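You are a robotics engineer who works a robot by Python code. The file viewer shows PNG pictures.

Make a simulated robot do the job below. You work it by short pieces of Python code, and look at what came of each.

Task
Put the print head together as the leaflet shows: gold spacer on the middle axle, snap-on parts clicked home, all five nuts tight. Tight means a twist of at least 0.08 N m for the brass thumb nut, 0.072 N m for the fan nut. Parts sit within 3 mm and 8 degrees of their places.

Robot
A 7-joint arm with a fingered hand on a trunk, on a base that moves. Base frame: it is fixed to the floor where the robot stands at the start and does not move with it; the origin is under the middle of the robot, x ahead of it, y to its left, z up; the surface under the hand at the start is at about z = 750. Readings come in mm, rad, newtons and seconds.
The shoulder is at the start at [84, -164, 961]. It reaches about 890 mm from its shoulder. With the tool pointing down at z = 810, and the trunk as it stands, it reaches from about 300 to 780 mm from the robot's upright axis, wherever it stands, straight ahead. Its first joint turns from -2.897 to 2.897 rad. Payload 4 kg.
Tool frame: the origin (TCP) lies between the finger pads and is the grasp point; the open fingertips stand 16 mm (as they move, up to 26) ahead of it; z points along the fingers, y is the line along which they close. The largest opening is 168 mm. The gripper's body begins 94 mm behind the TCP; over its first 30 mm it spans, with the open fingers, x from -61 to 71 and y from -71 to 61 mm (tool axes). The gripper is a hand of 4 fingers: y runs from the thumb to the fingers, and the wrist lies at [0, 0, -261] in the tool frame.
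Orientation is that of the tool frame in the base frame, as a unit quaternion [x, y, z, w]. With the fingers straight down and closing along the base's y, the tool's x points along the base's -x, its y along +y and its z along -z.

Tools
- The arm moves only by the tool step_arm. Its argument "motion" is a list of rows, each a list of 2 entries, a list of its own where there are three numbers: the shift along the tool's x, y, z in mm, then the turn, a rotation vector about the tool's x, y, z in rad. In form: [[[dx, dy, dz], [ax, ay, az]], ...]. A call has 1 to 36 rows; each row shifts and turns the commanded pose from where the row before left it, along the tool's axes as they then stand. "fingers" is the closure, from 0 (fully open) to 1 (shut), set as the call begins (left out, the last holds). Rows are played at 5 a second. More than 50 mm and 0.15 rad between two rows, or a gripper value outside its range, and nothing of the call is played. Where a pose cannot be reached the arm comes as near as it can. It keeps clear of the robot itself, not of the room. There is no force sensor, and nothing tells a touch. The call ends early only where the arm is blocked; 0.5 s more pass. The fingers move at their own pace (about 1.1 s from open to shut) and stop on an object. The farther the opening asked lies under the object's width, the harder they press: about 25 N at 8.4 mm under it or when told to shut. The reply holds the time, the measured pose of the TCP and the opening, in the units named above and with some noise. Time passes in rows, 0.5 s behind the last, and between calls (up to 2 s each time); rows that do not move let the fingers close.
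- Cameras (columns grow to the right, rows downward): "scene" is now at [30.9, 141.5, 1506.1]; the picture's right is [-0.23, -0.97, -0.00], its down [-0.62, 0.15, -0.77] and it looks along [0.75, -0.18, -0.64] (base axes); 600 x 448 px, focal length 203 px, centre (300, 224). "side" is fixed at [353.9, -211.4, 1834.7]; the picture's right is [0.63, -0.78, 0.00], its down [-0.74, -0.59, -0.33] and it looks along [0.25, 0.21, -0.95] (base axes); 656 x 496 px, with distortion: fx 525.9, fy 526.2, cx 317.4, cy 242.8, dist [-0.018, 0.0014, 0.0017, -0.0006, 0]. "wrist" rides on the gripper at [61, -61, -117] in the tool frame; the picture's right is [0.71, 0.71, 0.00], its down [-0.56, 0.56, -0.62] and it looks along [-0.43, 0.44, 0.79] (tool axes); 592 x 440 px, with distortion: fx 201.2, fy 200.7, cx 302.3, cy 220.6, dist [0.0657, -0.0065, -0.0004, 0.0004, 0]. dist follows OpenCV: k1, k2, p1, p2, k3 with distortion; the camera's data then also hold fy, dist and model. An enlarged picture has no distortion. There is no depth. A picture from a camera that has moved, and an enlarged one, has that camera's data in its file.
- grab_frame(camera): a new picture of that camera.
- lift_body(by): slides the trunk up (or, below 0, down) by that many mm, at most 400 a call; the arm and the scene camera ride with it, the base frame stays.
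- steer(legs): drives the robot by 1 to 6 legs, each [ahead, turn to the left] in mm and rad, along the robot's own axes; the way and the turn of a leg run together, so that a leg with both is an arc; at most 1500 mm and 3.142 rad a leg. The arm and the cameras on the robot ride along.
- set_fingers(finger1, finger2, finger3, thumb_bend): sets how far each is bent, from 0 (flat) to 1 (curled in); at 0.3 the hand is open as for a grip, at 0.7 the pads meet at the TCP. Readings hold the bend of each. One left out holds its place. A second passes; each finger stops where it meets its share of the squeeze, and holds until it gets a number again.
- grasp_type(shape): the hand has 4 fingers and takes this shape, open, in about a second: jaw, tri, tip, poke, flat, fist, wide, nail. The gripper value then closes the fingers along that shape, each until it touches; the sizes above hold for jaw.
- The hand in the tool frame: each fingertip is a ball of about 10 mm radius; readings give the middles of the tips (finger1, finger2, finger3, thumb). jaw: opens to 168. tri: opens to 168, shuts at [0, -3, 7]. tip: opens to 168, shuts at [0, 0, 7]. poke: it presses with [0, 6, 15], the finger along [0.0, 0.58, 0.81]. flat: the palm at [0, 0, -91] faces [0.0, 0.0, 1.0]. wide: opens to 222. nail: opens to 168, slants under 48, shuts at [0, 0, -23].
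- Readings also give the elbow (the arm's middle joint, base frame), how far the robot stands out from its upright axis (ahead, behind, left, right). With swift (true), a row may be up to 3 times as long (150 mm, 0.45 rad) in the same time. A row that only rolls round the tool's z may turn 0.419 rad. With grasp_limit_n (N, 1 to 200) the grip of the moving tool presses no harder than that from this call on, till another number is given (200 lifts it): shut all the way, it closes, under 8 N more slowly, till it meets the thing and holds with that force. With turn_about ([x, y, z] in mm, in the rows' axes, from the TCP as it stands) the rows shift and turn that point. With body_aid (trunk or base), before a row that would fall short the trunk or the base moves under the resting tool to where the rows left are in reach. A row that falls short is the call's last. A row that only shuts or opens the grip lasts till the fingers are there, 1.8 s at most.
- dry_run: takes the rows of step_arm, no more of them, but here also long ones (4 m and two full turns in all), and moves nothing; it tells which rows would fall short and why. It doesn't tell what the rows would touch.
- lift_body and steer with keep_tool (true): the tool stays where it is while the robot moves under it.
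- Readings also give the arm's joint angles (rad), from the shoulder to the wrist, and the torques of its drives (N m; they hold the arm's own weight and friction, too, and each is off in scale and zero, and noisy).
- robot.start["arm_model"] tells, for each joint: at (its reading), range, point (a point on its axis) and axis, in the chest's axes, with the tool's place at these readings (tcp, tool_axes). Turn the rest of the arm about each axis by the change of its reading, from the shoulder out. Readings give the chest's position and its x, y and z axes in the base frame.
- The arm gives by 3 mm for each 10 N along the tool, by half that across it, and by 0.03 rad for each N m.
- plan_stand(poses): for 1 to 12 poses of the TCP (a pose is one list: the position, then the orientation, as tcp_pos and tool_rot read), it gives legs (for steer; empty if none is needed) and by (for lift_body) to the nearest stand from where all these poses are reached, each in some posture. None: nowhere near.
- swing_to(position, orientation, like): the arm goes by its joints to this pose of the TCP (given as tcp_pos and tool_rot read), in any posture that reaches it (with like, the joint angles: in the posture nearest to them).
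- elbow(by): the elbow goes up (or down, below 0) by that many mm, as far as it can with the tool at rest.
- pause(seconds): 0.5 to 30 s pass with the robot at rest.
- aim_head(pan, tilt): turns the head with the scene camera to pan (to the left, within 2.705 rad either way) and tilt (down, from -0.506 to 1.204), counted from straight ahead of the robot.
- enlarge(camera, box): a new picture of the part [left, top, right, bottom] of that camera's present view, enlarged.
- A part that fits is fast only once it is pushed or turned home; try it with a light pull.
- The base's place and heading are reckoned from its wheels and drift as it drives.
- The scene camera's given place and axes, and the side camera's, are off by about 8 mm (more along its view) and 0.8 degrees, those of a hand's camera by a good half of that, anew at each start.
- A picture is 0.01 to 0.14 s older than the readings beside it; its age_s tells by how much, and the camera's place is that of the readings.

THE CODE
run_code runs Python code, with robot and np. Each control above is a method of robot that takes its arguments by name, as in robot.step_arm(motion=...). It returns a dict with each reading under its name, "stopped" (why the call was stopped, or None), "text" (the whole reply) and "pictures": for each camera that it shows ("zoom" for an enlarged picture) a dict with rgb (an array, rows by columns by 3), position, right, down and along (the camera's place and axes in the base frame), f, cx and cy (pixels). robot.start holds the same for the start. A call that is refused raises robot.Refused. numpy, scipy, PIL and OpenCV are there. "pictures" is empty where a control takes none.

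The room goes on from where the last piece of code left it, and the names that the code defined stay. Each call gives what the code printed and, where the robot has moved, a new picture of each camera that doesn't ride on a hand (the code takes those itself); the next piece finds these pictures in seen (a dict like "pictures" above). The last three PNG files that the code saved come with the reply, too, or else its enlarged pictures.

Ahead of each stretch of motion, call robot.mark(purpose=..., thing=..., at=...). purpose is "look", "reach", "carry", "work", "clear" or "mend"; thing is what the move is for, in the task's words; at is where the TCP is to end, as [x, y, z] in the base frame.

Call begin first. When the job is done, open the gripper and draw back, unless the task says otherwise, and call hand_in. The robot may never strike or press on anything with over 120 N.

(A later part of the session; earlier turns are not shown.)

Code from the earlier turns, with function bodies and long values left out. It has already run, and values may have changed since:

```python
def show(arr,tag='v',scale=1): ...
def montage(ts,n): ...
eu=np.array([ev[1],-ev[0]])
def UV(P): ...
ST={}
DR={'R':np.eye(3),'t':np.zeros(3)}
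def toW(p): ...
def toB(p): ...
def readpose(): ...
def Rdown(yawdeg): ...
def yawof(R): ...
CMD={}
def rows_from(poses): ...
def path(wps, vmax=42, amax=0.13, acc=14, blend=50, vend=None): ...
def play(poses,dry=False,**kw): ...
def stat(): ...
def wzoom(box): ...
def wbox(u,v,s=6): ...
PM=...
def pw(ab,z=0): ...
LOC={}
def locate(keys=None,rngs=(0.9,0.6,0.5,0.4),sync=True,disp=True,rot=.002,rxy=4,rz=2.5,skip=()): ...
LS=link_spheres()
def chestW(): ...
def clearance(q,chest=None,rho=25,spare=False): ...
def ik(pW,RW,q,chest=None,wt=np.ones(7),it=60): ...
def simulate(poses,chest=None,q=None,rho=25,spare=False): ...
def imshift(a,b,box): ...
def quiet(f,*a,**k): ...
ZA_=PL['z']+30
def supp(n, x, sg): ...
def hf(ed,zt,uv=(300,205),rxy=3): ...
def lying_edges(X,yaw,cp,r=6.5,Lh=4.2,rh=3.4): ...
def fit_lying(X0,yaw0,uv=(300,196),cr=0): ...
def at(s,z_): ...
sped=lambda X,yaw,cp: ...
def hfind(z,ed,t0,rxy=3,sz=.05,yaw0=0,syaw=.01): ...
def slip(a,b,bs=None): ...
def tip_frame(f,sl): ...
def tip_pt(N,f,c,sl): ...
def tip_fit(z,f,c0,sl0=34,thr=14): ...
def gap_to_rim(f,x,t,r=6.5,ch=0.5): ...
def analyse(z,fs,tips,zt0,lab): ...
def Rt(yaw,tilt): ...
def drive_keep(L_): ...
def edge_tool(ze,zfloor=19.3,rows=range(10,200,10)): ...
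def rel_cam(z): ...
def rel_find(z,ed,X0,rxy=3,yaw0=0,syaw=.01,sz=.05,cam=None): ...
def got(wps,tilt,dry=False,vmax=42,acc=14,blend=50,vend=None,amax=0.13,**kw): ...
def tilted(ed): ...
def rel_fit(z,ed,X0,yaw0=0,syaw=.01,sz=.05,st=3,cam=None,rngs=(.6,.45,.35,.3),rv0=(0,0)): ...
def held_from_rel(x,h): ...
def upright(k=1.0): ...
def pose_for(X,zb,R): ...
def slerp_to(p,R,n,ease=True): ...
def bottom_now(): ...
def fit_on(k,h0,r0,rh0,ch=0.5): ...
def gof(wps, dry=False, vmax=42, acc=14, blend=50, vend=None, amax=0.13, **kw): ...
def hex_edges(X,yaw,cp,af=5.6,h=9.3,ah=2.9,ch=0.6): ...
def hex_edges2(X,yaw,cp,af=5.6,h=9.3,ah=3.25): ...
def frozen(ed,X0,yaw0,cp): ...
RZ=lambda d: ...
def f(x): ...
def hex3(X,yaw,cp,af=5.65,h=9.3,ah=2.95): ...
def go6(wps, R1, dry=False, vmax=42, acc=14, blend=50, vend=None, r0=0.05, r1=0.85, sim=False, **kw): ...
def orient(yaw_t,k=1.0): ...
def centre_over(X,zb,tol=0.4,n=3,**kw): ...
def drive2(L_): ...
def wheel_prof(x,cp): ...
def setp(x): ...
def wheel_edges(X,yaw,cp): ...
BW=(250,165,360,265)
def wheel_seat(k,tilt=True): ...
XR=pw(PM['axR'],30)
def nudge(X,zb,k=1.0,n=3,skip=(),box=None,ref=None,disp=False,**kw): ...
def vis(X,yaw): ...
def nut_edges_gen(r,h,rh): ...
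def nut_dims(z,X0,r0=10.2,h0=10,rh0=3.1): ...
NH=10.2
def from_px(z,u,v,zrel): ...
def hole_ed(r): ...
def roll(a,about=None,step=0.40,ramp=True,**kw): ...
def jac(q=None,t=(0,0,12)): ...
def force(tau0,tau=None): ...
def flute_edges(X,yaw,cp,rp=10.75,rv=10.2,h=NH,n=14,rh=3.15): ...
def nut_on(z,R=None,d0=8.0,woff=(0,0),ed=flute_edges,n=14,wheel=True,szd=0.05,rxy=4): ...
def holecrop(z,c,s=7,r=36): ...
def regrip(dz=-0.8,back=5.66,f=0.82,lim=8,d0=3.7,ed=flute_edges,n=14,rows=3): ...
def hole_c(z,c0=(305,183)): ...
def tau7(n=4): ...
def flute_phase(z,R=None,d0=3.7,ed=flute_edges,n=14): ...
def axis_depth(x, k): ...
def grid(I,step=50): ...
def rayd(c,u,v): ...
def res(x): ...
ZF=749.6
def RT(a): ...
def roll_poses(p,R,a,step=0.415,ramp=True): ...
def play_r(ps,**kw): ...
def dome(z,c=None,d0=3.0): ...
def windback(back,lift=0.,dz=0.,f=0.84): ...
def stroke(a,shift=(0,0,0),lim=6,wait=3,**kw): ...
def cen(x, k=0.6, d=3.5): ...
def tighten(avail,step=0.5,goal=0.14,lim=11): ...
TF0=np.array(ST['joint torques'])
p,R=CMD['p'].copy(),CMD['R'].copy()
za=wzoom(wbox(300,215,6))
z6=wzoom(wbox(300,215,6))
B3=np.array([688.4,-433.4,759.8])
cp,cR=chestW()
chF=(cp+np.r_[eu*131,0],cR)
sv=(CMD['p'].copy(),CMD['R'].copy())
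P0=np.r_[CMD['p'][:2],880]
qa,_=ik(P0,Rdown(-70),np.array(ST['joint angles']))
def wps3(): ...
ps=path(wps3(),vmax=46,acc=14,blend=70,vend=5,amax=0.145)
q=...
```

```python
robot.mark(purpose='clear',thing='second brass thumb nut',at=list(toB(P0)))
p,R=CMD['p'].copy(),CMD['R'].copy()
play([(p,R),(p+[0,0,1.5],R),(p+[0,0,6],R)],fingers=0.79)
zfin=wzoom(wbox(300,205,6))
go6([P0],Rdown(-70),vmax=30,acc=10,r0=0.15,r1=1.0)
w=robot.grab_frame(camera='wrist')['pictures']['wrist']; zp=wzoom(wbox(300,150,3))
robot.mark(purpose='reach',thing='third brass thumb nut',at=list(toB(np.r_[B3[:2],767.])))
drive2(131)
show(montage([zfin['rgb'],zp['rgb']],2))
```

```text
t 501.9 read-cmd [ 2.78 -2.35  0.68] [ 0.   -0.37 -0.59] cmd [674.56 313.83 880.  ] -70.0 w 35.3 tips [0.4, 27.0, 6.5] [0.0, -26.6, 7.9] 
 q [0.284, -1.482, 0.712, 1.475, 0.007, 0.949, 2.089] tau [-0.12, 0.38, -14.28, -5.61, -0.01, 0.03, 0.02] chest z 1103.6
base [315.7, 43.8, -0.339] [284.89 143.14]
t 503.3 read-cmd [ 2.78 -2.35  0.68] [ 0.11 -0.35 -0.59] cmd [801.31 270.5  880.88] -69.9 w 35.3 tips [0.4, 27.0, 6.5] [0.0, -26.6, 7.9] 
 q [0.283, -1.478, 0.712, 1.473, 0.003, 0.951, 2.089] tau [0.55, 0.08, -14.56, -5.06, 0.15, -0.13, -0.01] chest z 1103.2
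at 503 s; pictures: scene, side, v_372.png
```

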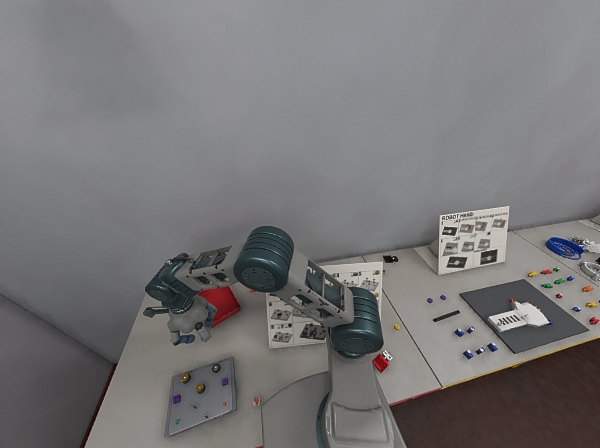

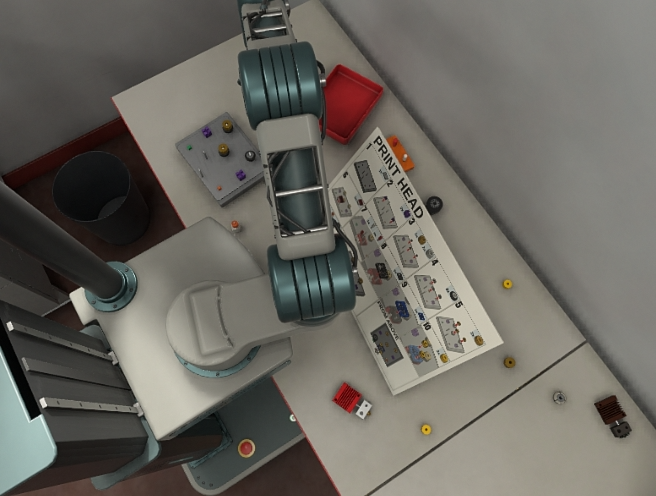

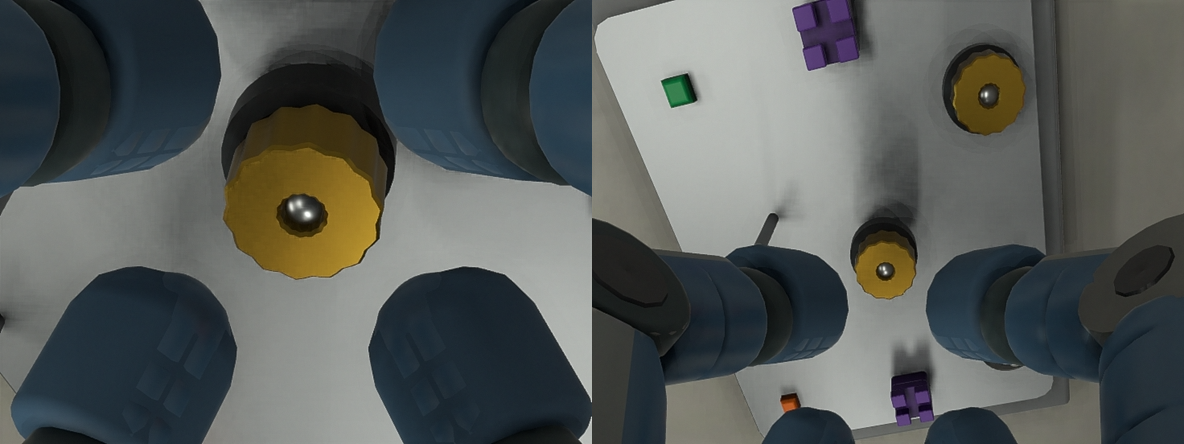

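```python
LOC['bias']=np.zeros(3)
try: locate(sync=False,disp=True,rxy=6,skip=('axM','axL'))
except Exception as e_: print('no fix',e_)
ps=path([(np.array([792,215,1072.]),-50),(np.array([715,-455,1072.]),71),(np.array([700,-455,880.]),71),(np.r_[B3[:2]+[3,-6],815],71)],vmax=46,acc=14,blend=70,vend=6,amax=0.145)
simulate(ps,rho=27); print(robot.dry_run(motion=rows_from(ps))['text'])
```

```text
sight [800.73 267.67 879.42] yaw -70.62 tilt [0.15 0.08] | -cmd [-0.59 -2.83 -1.46] -0.73 | -read [-3.36 -0.48 -2.14] 
   fix [-2.75 -0.89 -1.21 -0.03  0.14 -0.16] sd [0.55 0.58 0.75] {'stA': 36, 'clipL': 47} rms 0.89
sim: end q [ 1.36 -0.98  0.84  1.5   0.    0.8  -1.96] err 0.0 min clearance (arm-leaf, arm-wall, hand-leaf, hand-wall) [ 53. 106.  33.  68.] at end [ 53. 130.  47.  92.]
every row is in reach
fingertips at the last pose, as now bent (base frame): [[660.0, -427.0, 807.0], [695.0, -411.0, 806.0], [710.0, -445.0, 807.0], [676.0, -462.0, 806.0]]
at 503 s; pictures: scene, side, loc_373.png
```

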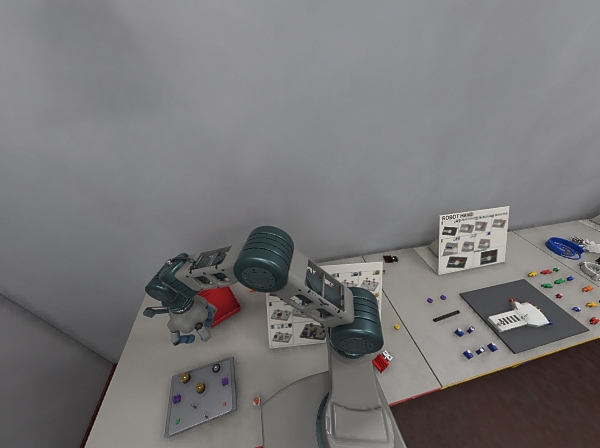

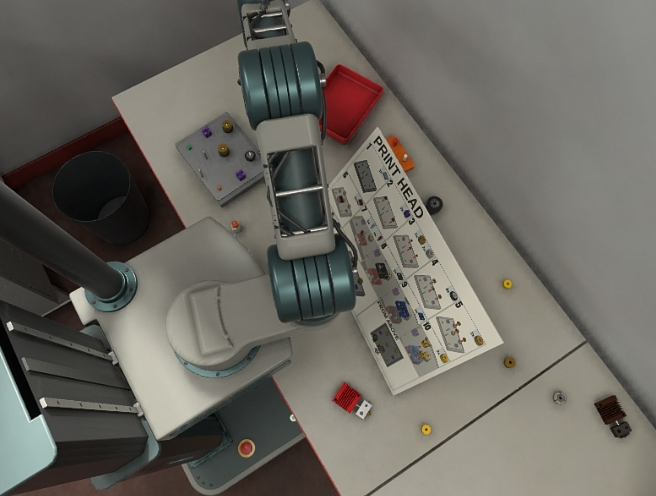

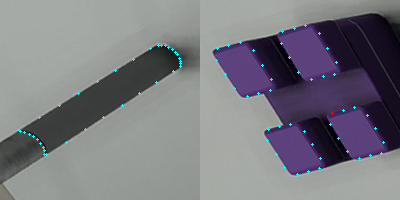

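```python
play(ps); stat(); qn=np.array(ST['joint angles']); print(clearance(qn,None,27)); qq,e=ik(np.r_[B3[:2],766],Rdown(71),qn); print(clearance(qq,None,27))
w=robot.grab_frame(camera='wrist')['pictures']['wrist']; z=wzoom(wbox(300,175,6))
rz=ZF+NH-readpose()[0][2]; print(rz); nut_edges=nut_edges_gen(10.3,NH,2.96)
x,im=rel_find(z,nut_edges,[-3,6,rz],rxy=8,sz=0.1)
show(montage([w['rgb'],z['rgb'],im],3))
```

```text
t 509.0 read-cmd [-5.08  0.27 -5.43] [ 0.09 -0.48 -0.62] cmd [ 691.4 -439.4  815. ] 71.0 w 35.4 tips [0.4, 27.0, 6.5] [0.0, -26.6, 7.9] 
 q [1.36, -0.969, 0.833, 1.525, -0.009, 0.78, -1.948] tau [0.21, -0.32, -14.97, -4.55, 0.03, -0.07, 0.03] chest z 1099.4
[ 48. 135.  46.  96.]
[ 16. 135.  31.  96.]
-49.76664831268431
rel [  2.31   4.94 -49.78   0.  ] along tool [-0.58  5.42 49.78] n 40 rms 1.03
at 509 s; pictures: scene, side, v_374.png
```

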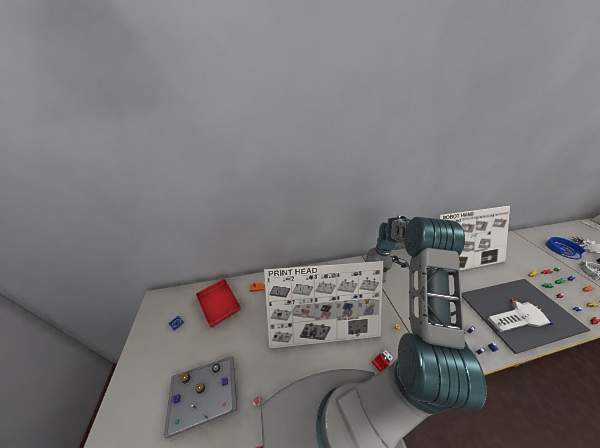

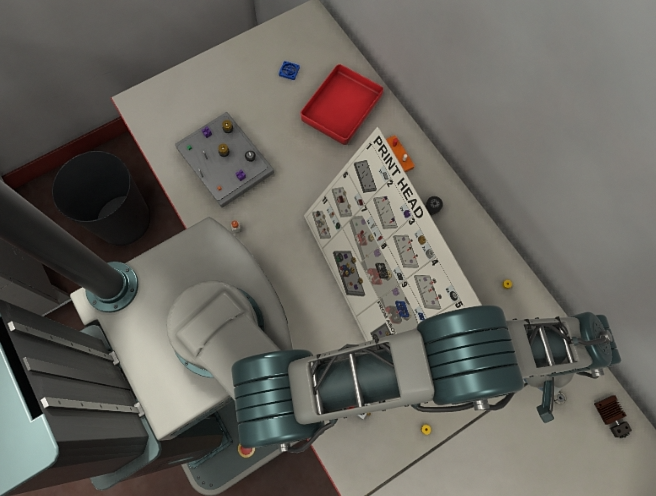

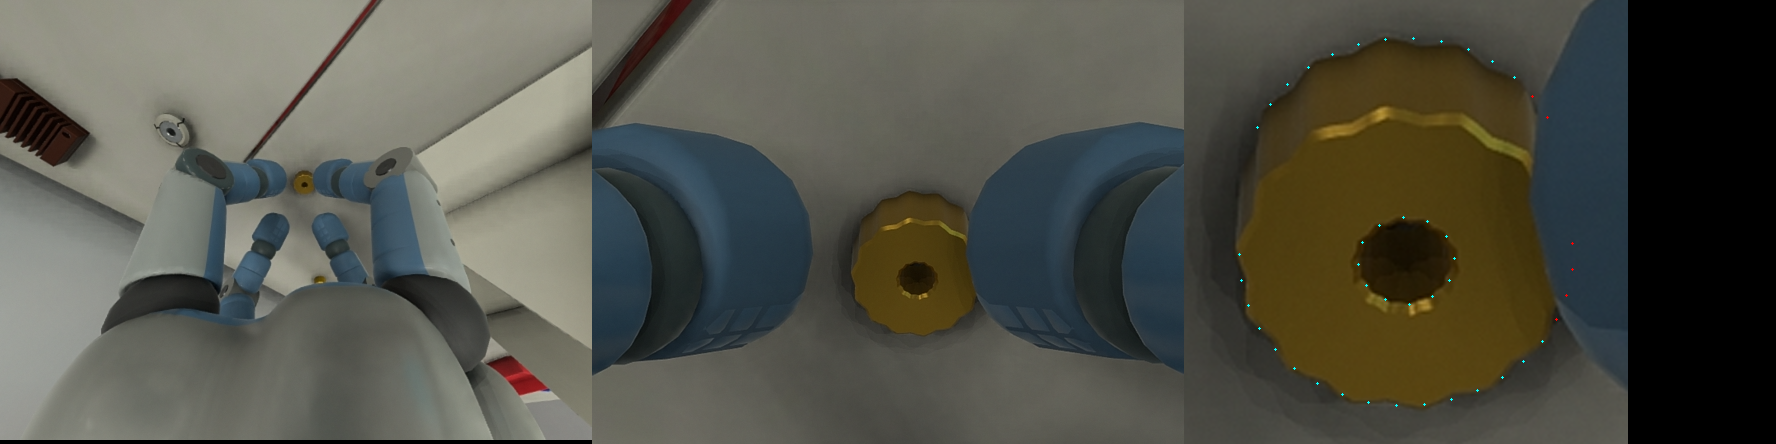

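```python
p=CMD['p'].copy(); R=CMD['R']; d=np.r_[x[0]*0.3,x[1],-34]
play([(p+[d[0]*a,d[1]*a,d[2]*b],R) for a,b in ((.35,.2),(.75,.5),(1,.8),(1,1))]); stat(); print(clearance(np.array(ST['joint angles']),None,27))
z=wzoom(wbox(300,205,6)); rz=ZF+NH-readpose()[0][2]; print(rz)
x,im=rel_find(z,nut_edges,[0,0,rz],rxy=6,sz=0.1); TF0=np.array(ST['joint torques']); show(montage([z['rgb'],im],2))
```

```text
t 510.2 read-cmd [-3.87  0.56 -3.83] [ 0.11 -0.37 -0.62] cmd [ 692.09 -434.46  781.  ] 71.0 w 35.4 tips [0.4, 27.0, 6.5] [0.0, -26.6, 7.9] 
 q [1.347, -0.963, 0.904, 1.531, -0.009, 0.703, -1.943] tau [-0.47, -0.18, -15.28, -4.55, 0.04, -0.07, 0.07] chest z 1099.4
[ 23. 136.  34.  97.]
-17.37197253958709
rel [  2.47   0.04 -17.39   0.  ] along tool [-2.32  0.85 17.39] n 45 rms 1.1
at 510 s; pictures: scene, side, v_375.png
```

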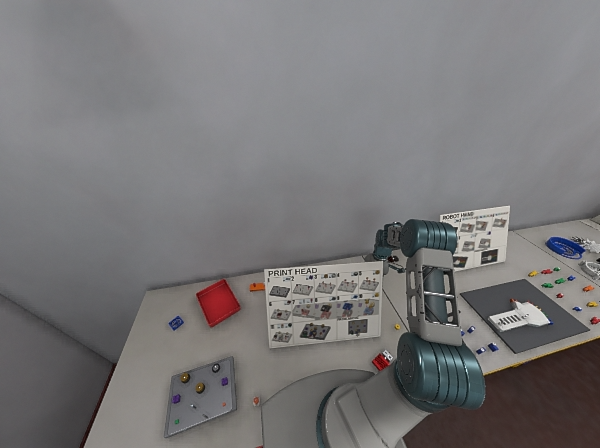

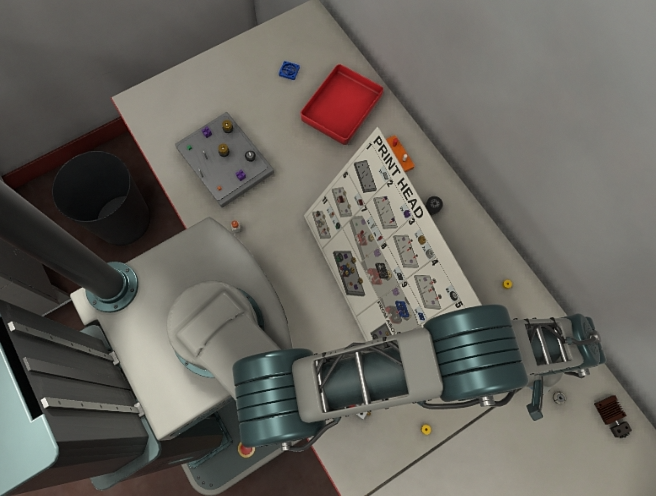

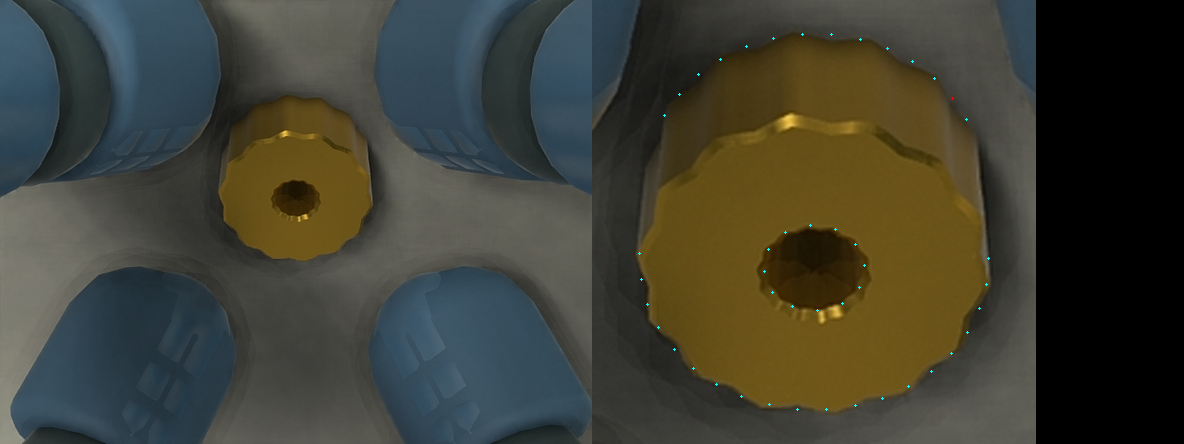

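```python
p=CMD['p'].copy(); R=CMD['R']; d=np.r_[x[0]*0.85,x[1],-10.4]
play([(p+[d[0]*a,d[1]*a,d[2]*b],R) for a,b in ((.5,.35),(1,.72),(1,.92),(1,1))]); stat(); print(force(TF0).round(2))
z=wzoom(wbox(300,205,6)); rz=ZF+NH-readpose()[0][2]; print(rz)
x,im=rel_find(z,nut_edges,[0,0,rz],rxy=4,sz=0.1); show(montage([z['rgb'],im],2))
```

```text
t 511.3 read-cmd [-4.87 -0.47 -3.93] [ 0.09 -0.48 -0.62] cmd [ 694.19 -434.42  770.6 ] 71.0 w 35.4 tips [0.4, 27.0, 6.5] [0.0, -26.6, 7.9] 
 q [1.339, -0.955, 0.932, 1.52, -0.009, 0.686, -1.943] tau [0.08, -0.57, -15.17, -4.13, 0.05, -0.1, 0.03] chest z 1099.4
[ 0.23 -0.05  0.65 -0.04]
-6.871234710486988
rel [ 0.43  0.82 -6.9   0.  ] along tool [-0.14  0.91  6.9 ] n 39 rms 1.04
at 511 s; pictures: scene, side, v_376.png
```

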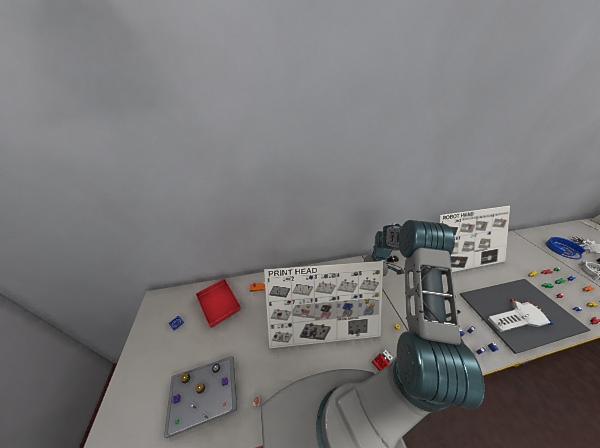

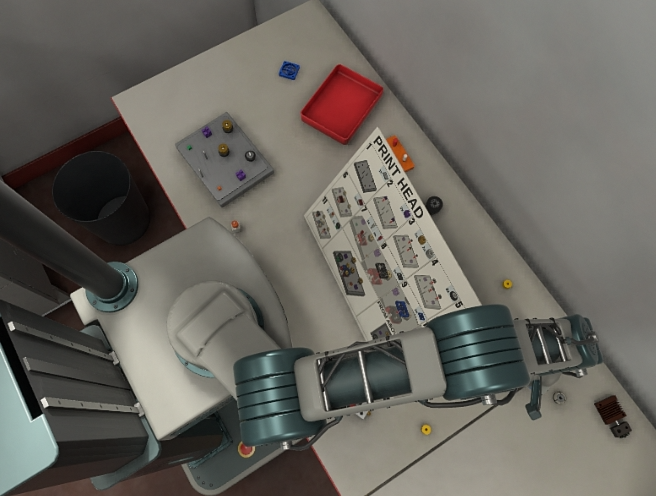

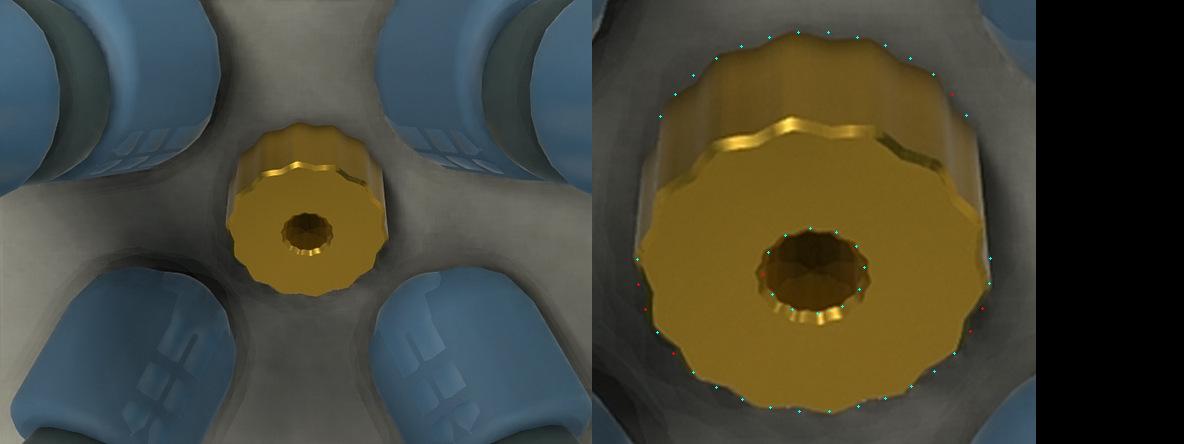

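```python
p=CMD['p']+[0.3,0.7,-0.9]
play(slerp_to(p,CMD['R'],2)+[(p,CMD['R'])]*4,fingers=1.0,grasp_limit_n=7); stat(); print(force(TF0).round(2),ST['fingertips'],ST['bend'])
za=wzoom(wbox(300,205,6))
robot.mark(purpose='carry',thing='third brass thumb nut',at=list(toB(pw(PM['axR'],41))))
play([(p+[0,0,d],CMD['R']) for d in (1,2.5,4.5,7.5)]); stat(); print(ST['fingertips'],ST['bend'])
zb=wzoom(wbox(300,205,6)); print(imshift(za,zb,BW))
x,im=rel_find(zb,hole_ed(3.15),[0,0,-7.2],rxy=2.5,sz=0.02); show(montage([za['rgb'],zb['rgb'],im],3))
```

```text
t 513.3 read-cmd [-3.87 -1.07 -3.83] [ 0.09 -0.48 -0.62] cmd [ 694.49 -433.72  769.7 ] 71.0 w 15.5 tips [-0.3, 17.9, 6.9] [0.0, -16.1, 6.3] 
 q [1.339, -0.956, 0.934, 1.52, -0.009, 0.684, -1.941] tau [-0.07, -0.03, -14.61, -4.22, 0.14, -0.06, 0.03] chest z 1099.4
[ 0.36  0.32  1.46 -0.04] [[16.0, -0.4, 6.2], [-0.3, 17.9, 6.9], [-17.8, -0.6, 6.1], [0.0, -16.1, 6.3]] [0.67, 0.66, 0.66, 0.67]
t 514.6 read-cmd [-4.07  0.62 -3.63] [ 0.09 -0.48 -0.62] cmd [ 694.49 -433.72  777.2 ] 71.0 w 15.5 tips [-0.3, 17.9, 6.9] [0.0, -16.1, 6.3] 
 q [1.386, -1.014, 0.944, 1.485, -0.009, 0.71, -1.93] tau [-0.03, 0.04, -15.36, -4.38, 0.01, 0.08, -0.01] chest z 1104.3
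[[16.0, -0.4, 6.2], [-0.3, 17.9, 6.9], [-17.8, -0.6, 6.1], [0.0, -16.1, 6.3]] [0.67, 0.66, 0.66, 0.67]
(array([-0.19, -0.33], dtype=float32), 0.9898267984390259)
rel [ 0.79 -0.29 -7.2   0.  ] along tool [-0.84 -0.01  7.2 ] n 25 rms 0.6
at 515 s; pictures: scene, side, v_377.png
```

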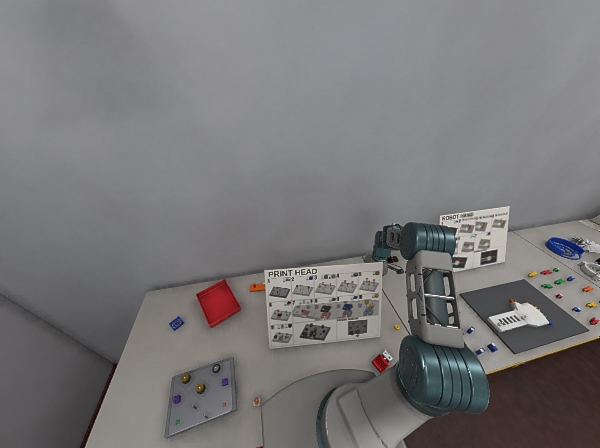

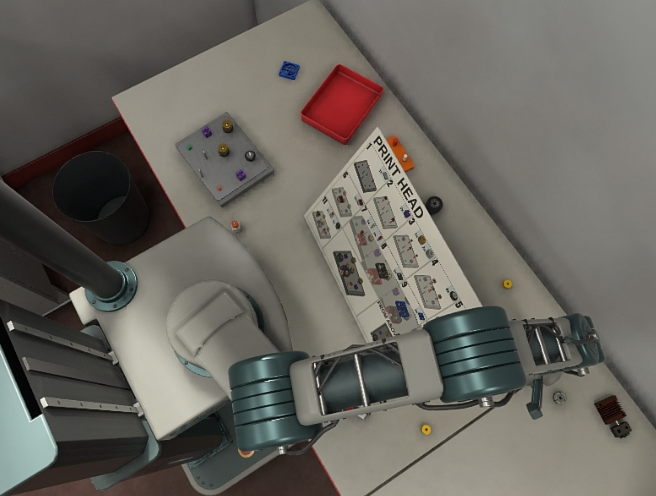

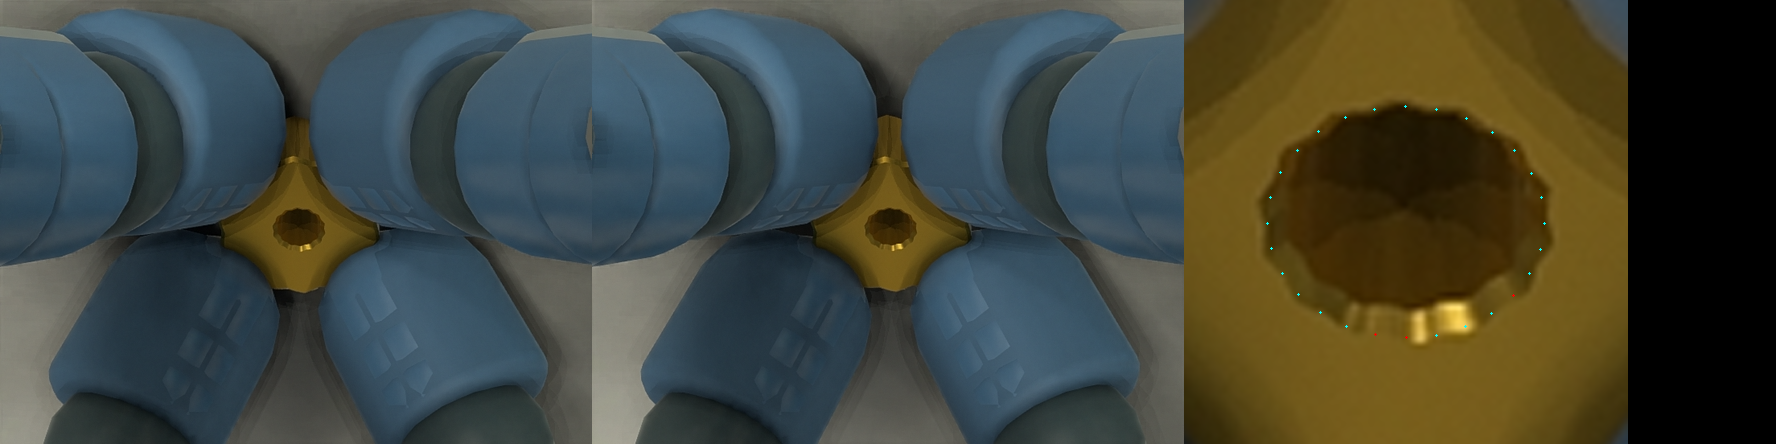

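```python
held_from_rel(np.r_[x,0,0],NH); YS=51.
R=Rdown(YS); tp=pose_for(XR,ZA_+10,R); p=CMD['p']
wps=[(np.array([704,-452,880.]),71),(np.array([715,-455,1076.]),71),(np.array([722,225,1076.]),YS),(np.r_[tp[:2],870],YS),(tp,YS)]
ps=path(wps,vmax=38,acc=8,blend=70,vend=4,amax=0.145); print(len(ps)); q=simulate(ps,rho=20)
pe=pose_for(XR,ZA_-10,R)
test=ps[::2]+[ps[-1],(pe,R),(pe,R@RT(2.7)),(pe,R),(pe,R@RT(-2.6))]
print(robot.dry_run(motion=rows_from(test))['text'])
for yw in range(-120,220,30): 
    qq,e=ik(pe,Rdown(yw),q); print(yw,clearance(qq,None,27),end='; ')
```

```text
36
sim: end q [ 0.52 -1.89  0.74  1.63  0.    0.77  0.14] err 0.0 min clearance (arm-leaf, arm-wall, hand-leaf, hand-wall) [ 30. 106.  37.  73.] at end [189. 311. 138. 323.]
every row is in reach
fingertips at the last pose, as now bent (base frame): [[710.0, 249.0, 805.0], [688.0, 258.0, 804.0], [699.0, 281.0, 805.0], [720.0, 269.0, 805.0]]
-120 [181. 311. 120. 298.]; -90 [182. 311. 112. 318.]; -60 [183. 311. 122. 329.]; -30 [183. 311. 122. 316.]; 0 [183. 311. 112. 318.]; 30 [183. 311. 122. 329.]; 60 [183. 311. 122. 316.]; 90 [183. 311. 112. 318.]; 120 [183. 311. 121. 329.]; 150 [183. 311. 105. 316.]; 180 [183. 311. 112. 287.]; 210 [183. 311. 122. 278.];
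at 515 s; pictures: scene, side
```

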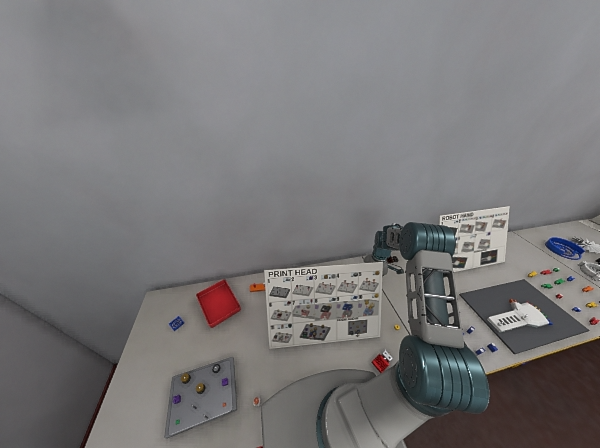

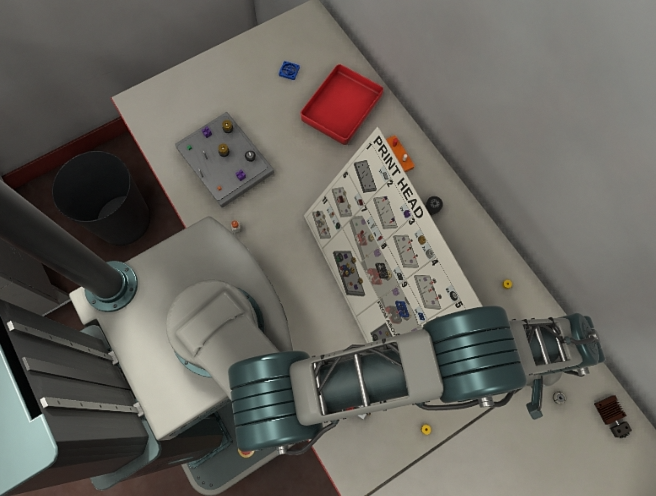

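```python
play(ps); stat(); TF0=np.array(ST['joint torques'])
zc=wzoom(wbox(300,205,6)); print(imshift(zb,zc,BW))
x,im=rel_find(zc,hole_ed(3.15),[0,0,-7.2],rxy=2,sz=0.02); held_from_rel(np.r_[x,0,0],NH)
SK=('axM','axL','axR')
LOC['bias']=np.array([-2.5,-0.5,0]); locate(sync=False,disp=True,rxy=6,skip=SK)
print('off',bottom_now()-XR)
show(zc['rgb'])
```

```text
t 522.3 read-cmd [ 3.42 -1.41 -3.07] [ 0.16 -0.41 -0.66] cmd [701.69 261.08 831.2 ] 51.0 w 16.1 tips [-0.3, 17.2, 5.8] [0.0, -16.1, 6.3] 
 q [0.492, -1.855, 0.726, 1.665, 0.007, 0.745, 0.143] tau [0.14, -0.29, -14.15, -4.31, 0.01, 0.01, 0.01] chest z 1103.0
(array([0.43, 1.74], dtype=float32), 0.8223750591278076)
rel [ 0.97 -0.52 -7.2   0.  ] along tool [-1.08  0.21  7.2 ] n 26 rms 0.69
sight [703.27 260.93 827.68] yaw 50.3 tilt [0.53 0.06] | -cmd [ 1.58 -0.15 -3.52] -0.7 | -read [-1.84  1.26 -0.45] 
   fix [-2.81  1.49 -0.94 -0.05 -0.06 -0.06] sd [0.18 0.17 0.1 ] {'stA': 36, 'stB': 36, 'pegG': 30, 'pegO': 30, 'clipR': 47, 'clipL': 48} rms 0.64
off [ 2.07 -0.13  6.48]
at 522 s; pictures: scene, side, loc_378.png, v_379.png
```

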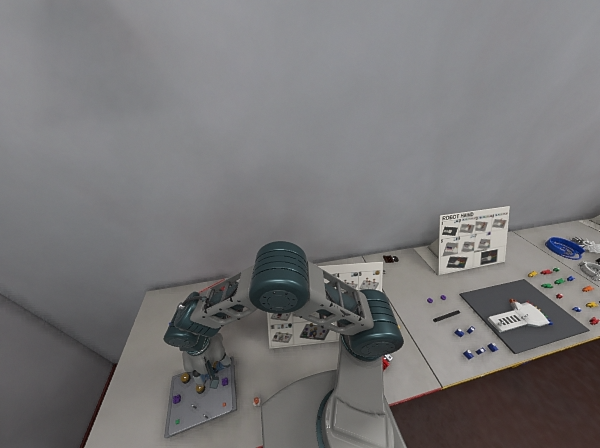

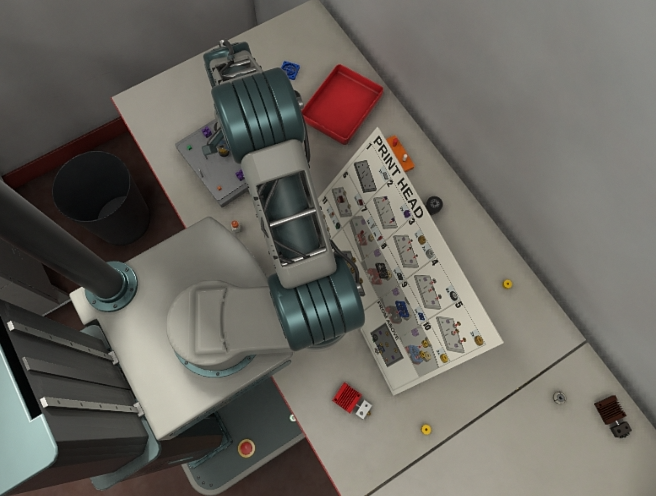

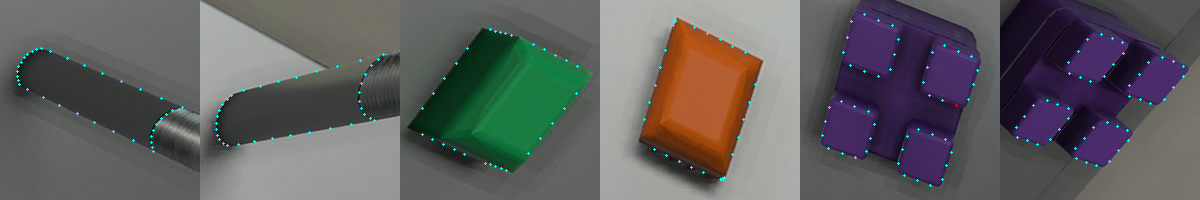

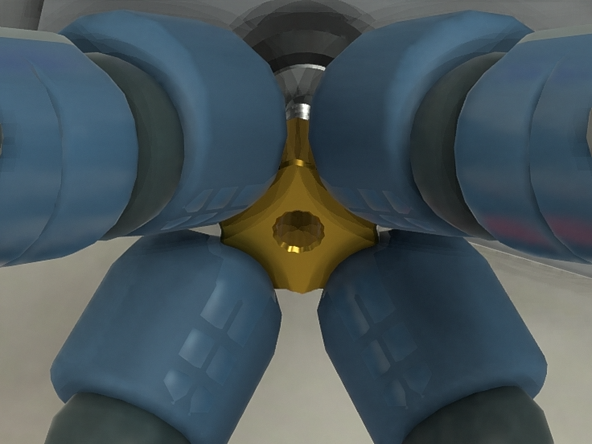

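```python
z=nudge(XR,ZA_+1.0,k=0.85,skip=SK,ref=zc); e=bottom_now()-XR
if np.hypot(*e[:2])<1.0:
    z=nudge(XR,ZA_-3,k=0.7,skip=SK,ref=zc); F=force(TF0); print(F.round(2)); e=bottom_now()-XR
    if F[2]<1.5 and e[2]<-2.3:
        z=nudge(XR,ZA_-7.4,k=0.6,skip=SK,ref=zc); print(force(TF0).round(2))
show(z['rgb'])
```

```text
off [-0.21  0.25  2.76] wanted z 1.0 rms 0.63 tau [-0.25, -0.09, -14.06, -4.59, -0.03, 0.02, 0.03]
 shift in hand (array([-0.21, -0.84], dtype=float32), 0.9839780926704407)
off [ 0.55 -0.6  -3.87] wanted z -3.0 rms 0.69 tau [-0.24, -0.1, -13.95, -4.49, 0.01, 0.13, 0.02]
 shift in hand (array([ 0.44, -1.43], dtype=float32), 0.9743896722793579)
[ 0.1   0.09 -0.24  0.01]
off [ 0.41  0.07 -6.54] wanted z -7.4 rms 0.7 tau [-1.02, -1.26, -12.73, -3.33, -0.68, 0.45, 0.04]
 shift in hand (array([0.01, 2.09], dtype=float32), 0.962459146976471)
[ 2.92 -0.16  2.06  0.03]
at 526 s; pictures: scene, side, loc_381.png, loc_382.png, v_383.png
```

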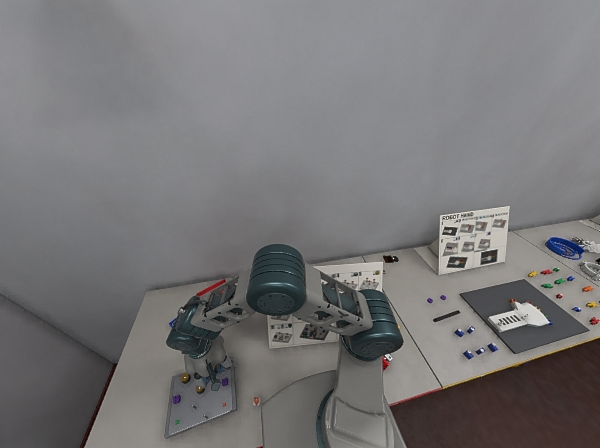

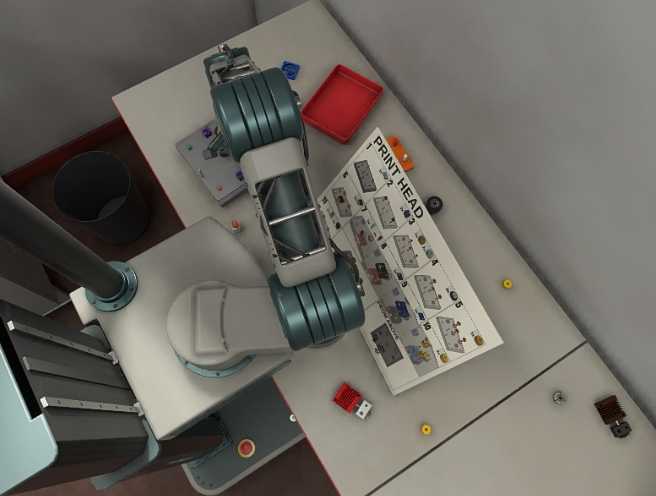

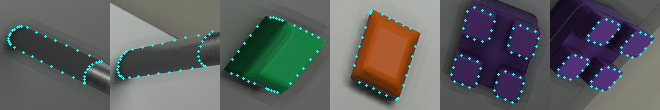

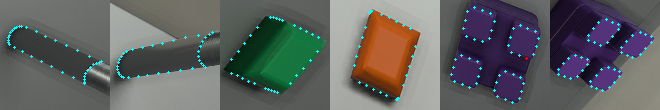

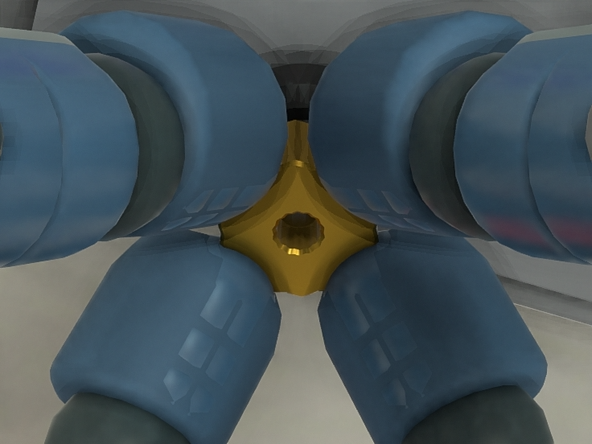

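```python
robot.mark(purpose='work',thing='third brass thumb nut',at=list(toB(pw(PM['axR'],36))))
CMD['p']=LOC['p'].copy(); p,R=CMD['p'].copy(),CMD['R'].copy(); q=p+[1.2,0,-3.6]
play_r([(p,R),(0.5*(p+q),R),(q,R)]+roll_poses(q,R,-0.8,step=0.4,ramp=False),fingers=0.83); TF0=np.array(ST['joint torques'])
quiet(locate,sync=False,disp=False,skip=SK); dep=LOC['p'][2]-pw(PM['axR'],33.8)[2]; print('depth',dep,LOC['rms'])
zo=wzoom(wbox(300,215,6)); x,im=nut_on(zo,d0=dep,wheel=False); axis_depth(x,'axR')
z1=stroke(np.radians(yawof(CMD['R'])+112),shift=cen(x,0.8)+[0,0,2.6-dep],wait=4,step=0.4); d1=dome(z1)
windback(5.66,dz=-0.6,f=0.825); TF0=np.array(ST['joint torques']); zo=wzoom(wbox(300,215,6)); x,im=nut_on(zo,d0=3,wheel=False); print('z read',readpose()[0][2])
z2=stroke(5.66,shift=cen(x),wait=4,step=0.415); d2=dome(z2)
show(montage([d1,d2],2)); show(z2['rgb'])
```

```text
depth 3.916356367892604 0.6073713019125703
nut rel [ 1.06 -1.97 -3.94] tool [-0.82 -2.08  3.94] flute 8.1 score 0.84 
top over plate 33.91 lateral miss [ 0.15 -0.13] depth under TCP 3.8
yaw -112.0 F [ 1.91  3.25 -3.31  0.01] J7 0.07 q7 2.979 tips [np.float64(17.6), np.float64(16.9), np.float64(17.6), np.float64(17.8)]
nut rel [ 0.34  1.74 -3.  ] tool [-1.29 -1.21  3.  ] flute 3.9 score 0.21 
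z read 809.033876997132
yaw -112.0 F [-0.14 -0.31 -3.21 -0.05] J7 0.02 q7 2.972 tips [np.float64(17.0), np.float64(16.5), np.float64(17.0), np.float64(16.1)]
at 541 s; pictures: scene, side, loc_384.png, v_385.png, v_386.png
```

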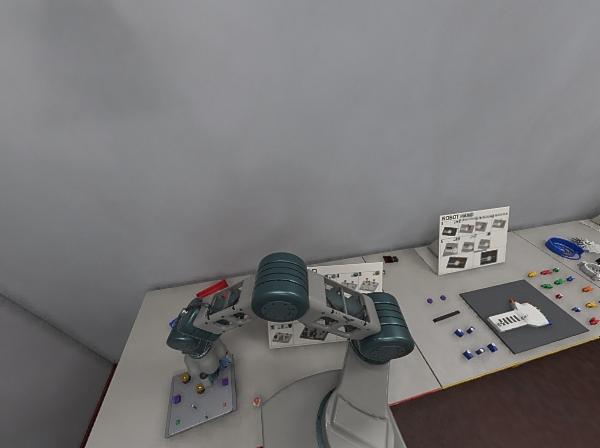

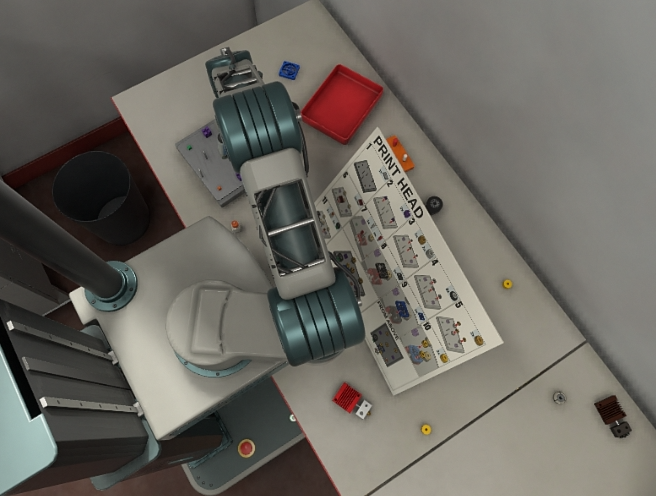

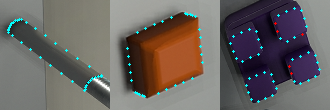

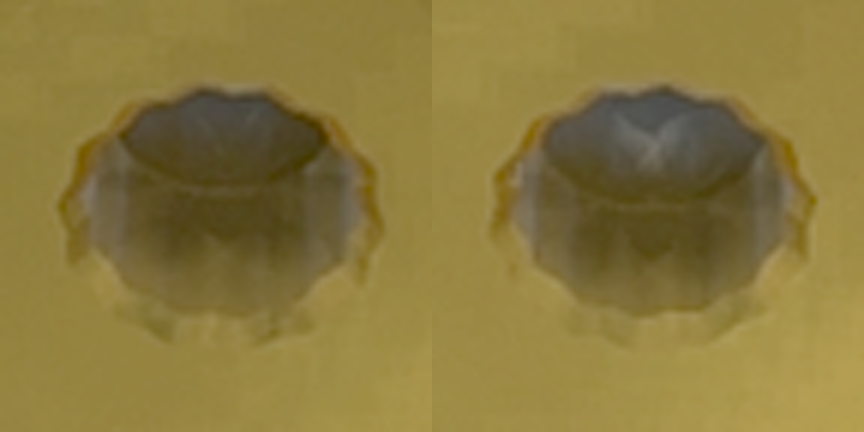

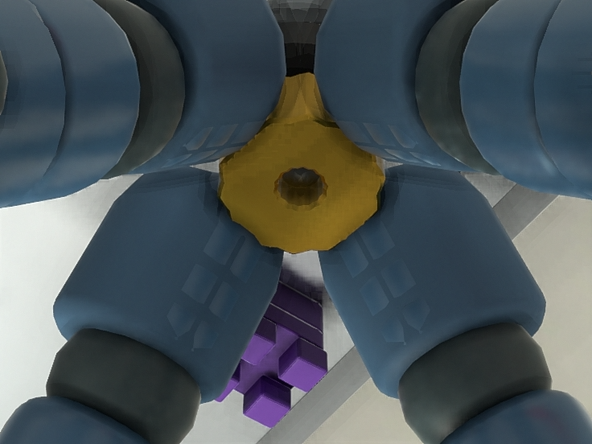

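```python
ds=[]
for i,a in enumerate((5.66,5.66,3.3)):
    windback(5.66,dz=(-0.9,-0.7,-0.4)[i],f=0.825); TF0=np.array(ST['joint torques']); zo=wzoom(wbox(300,215,6)); x,im=nut_on(zo,d0=3,wheel=False); print('z read',readpose()[0][2])
    z2=stroke(a,shift=cen(x),wait=4,step=0.415,lim=6 if i<2 else 7); ds.append(dome(z2))
    if min(np.hypot(t[0],t[1]) for t in ST['fingertips'])<14.3 or ST['joint torques'][6]>0.1: print('check'); break
show(montage(ds,3)); show(z2['rgb'])
```

```text
nut rel [-0.44  0.89 -2.98] tool [-0.99 -0.11  2.98] flute 16.9 score 0.13 
z read 808.9362935123124
yaw -112.0 F [ 0.52  1.87 -4.22 -0.06] J7 0.01 q7 2.974 tips [np.float64(16.2), np.float64(17.7), np.float64(17.4), np.float64(15.6)]
nut rel [-1.18 -0.17 -2.98] tool [-0.49  1.09  2.98] flute 6.8 score 0.47 
z read 807.4369413498608
yaw -112.0 F [ 1.84 -0.97 -5.06 -0.07] J7 0.0 q7 2.983 tips [np.float64(17.3), np.float64(16.3), np.float64(16.6), np.float64(17.4)]
nut rel [ 1.04 -0.04 -2.99] tool [ 0.59 -0.86  2.99] flute 3.3 score 0.14 
z read 806.935762669648
yaw 23.2 F [ 0.45  0.07 -6.5   0.02] J7 0.09 q7 0.625 tips [np.float64(16.9), np.float64(17.9), np.float64(16.9), np.float64(16.8)]
at 568 s; pictures: scene, side, v_387.png, v_388.png
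```

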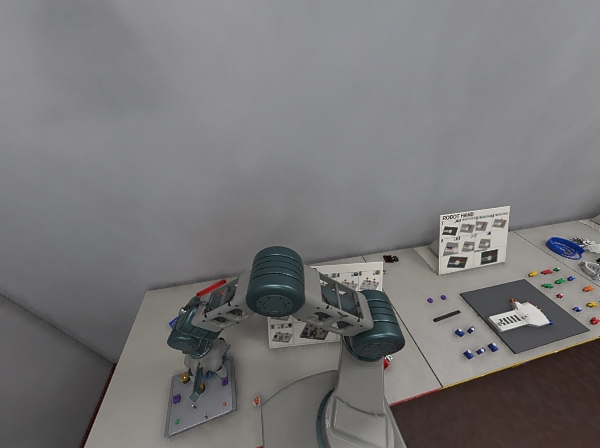

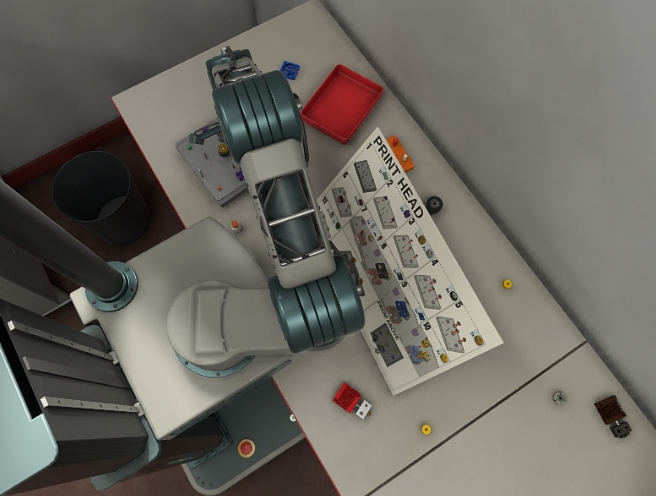

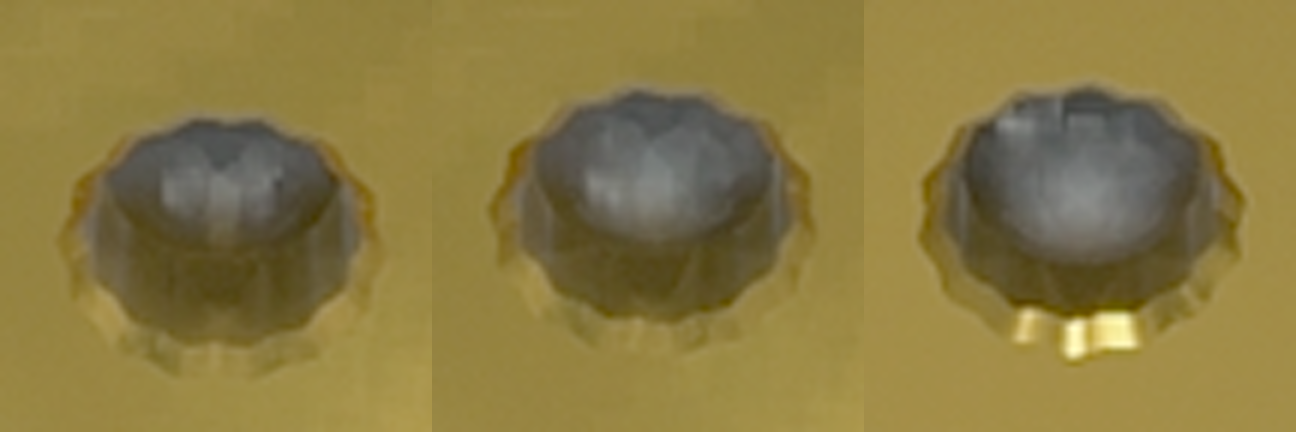

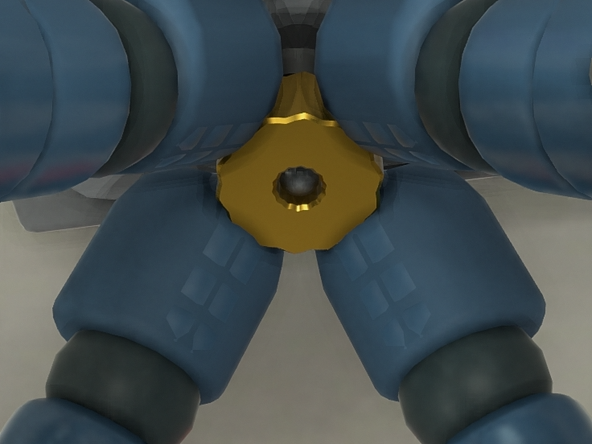

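```python
play_r([(CMD['p']+[0,0,-0.8],CMD['R']@RT(0.1))],fingers=1.0,grasp_limit_n=12)
t=tighten(ST["joints allow a turn about the tool's z of"][0]-0.05,step=0.4,goal=0.15,lim=13)
z6=wzoom(wbox(300,215,6)); d6=dome(z6); stat(); show(montage([z6['rgb'],d6],2))
```

```text
0.4 twist 0.02 F [-0.48 -0.37 -4.79 -0.02] tips 15.8
0.8 twist 0.003 F [ 1.86 -1.38 -6.85 -0.04] tips 15.8
1.2 twist 0.053 F [ 1.92 -2.04 -7.78 -0.  ] tips 15.8
1.27 twist 0.077 F [ 2.14 -2.02 -7.55  0.03] tips 15.8
1.34 twist 0.063 F [-0.24 -0.78 -7.63  0.03] tips 15.8
1.41 twist 0.083 F [ 1.46 -1.77 -9.68  0.05] tips 15.8
1.48 twist 0.093 F [ -0.39  -1.28 -10.28   0.08] tips 15.8
1.55 twist 0.117 F [ 2.39 -0.45 -9.9   0.08] tips 15.8
1.62 twist 0.14 F [ 2.73 -0.68 -8.37  0.11] tips 15.8
t 584.9 read-cmd [ 2.62 -1.   -0.3 ] [-0.01 -0.37 -0.35] cmd [703.49 261.   806.34] -75.3 w 16.1 tips [0.2, 16.2, 5.8] [0.1, -16.1, 5.7] 
 q [0.576, -1.93, 0.826, 1.58, 0.007, 0.737, 2.334] tau [-0.93, -1.21, -16.94, -5.63, -0.63, 0.19, 0.18] chest z 1104.0
at 585 s; pictures: scene, side, v_389.png
```

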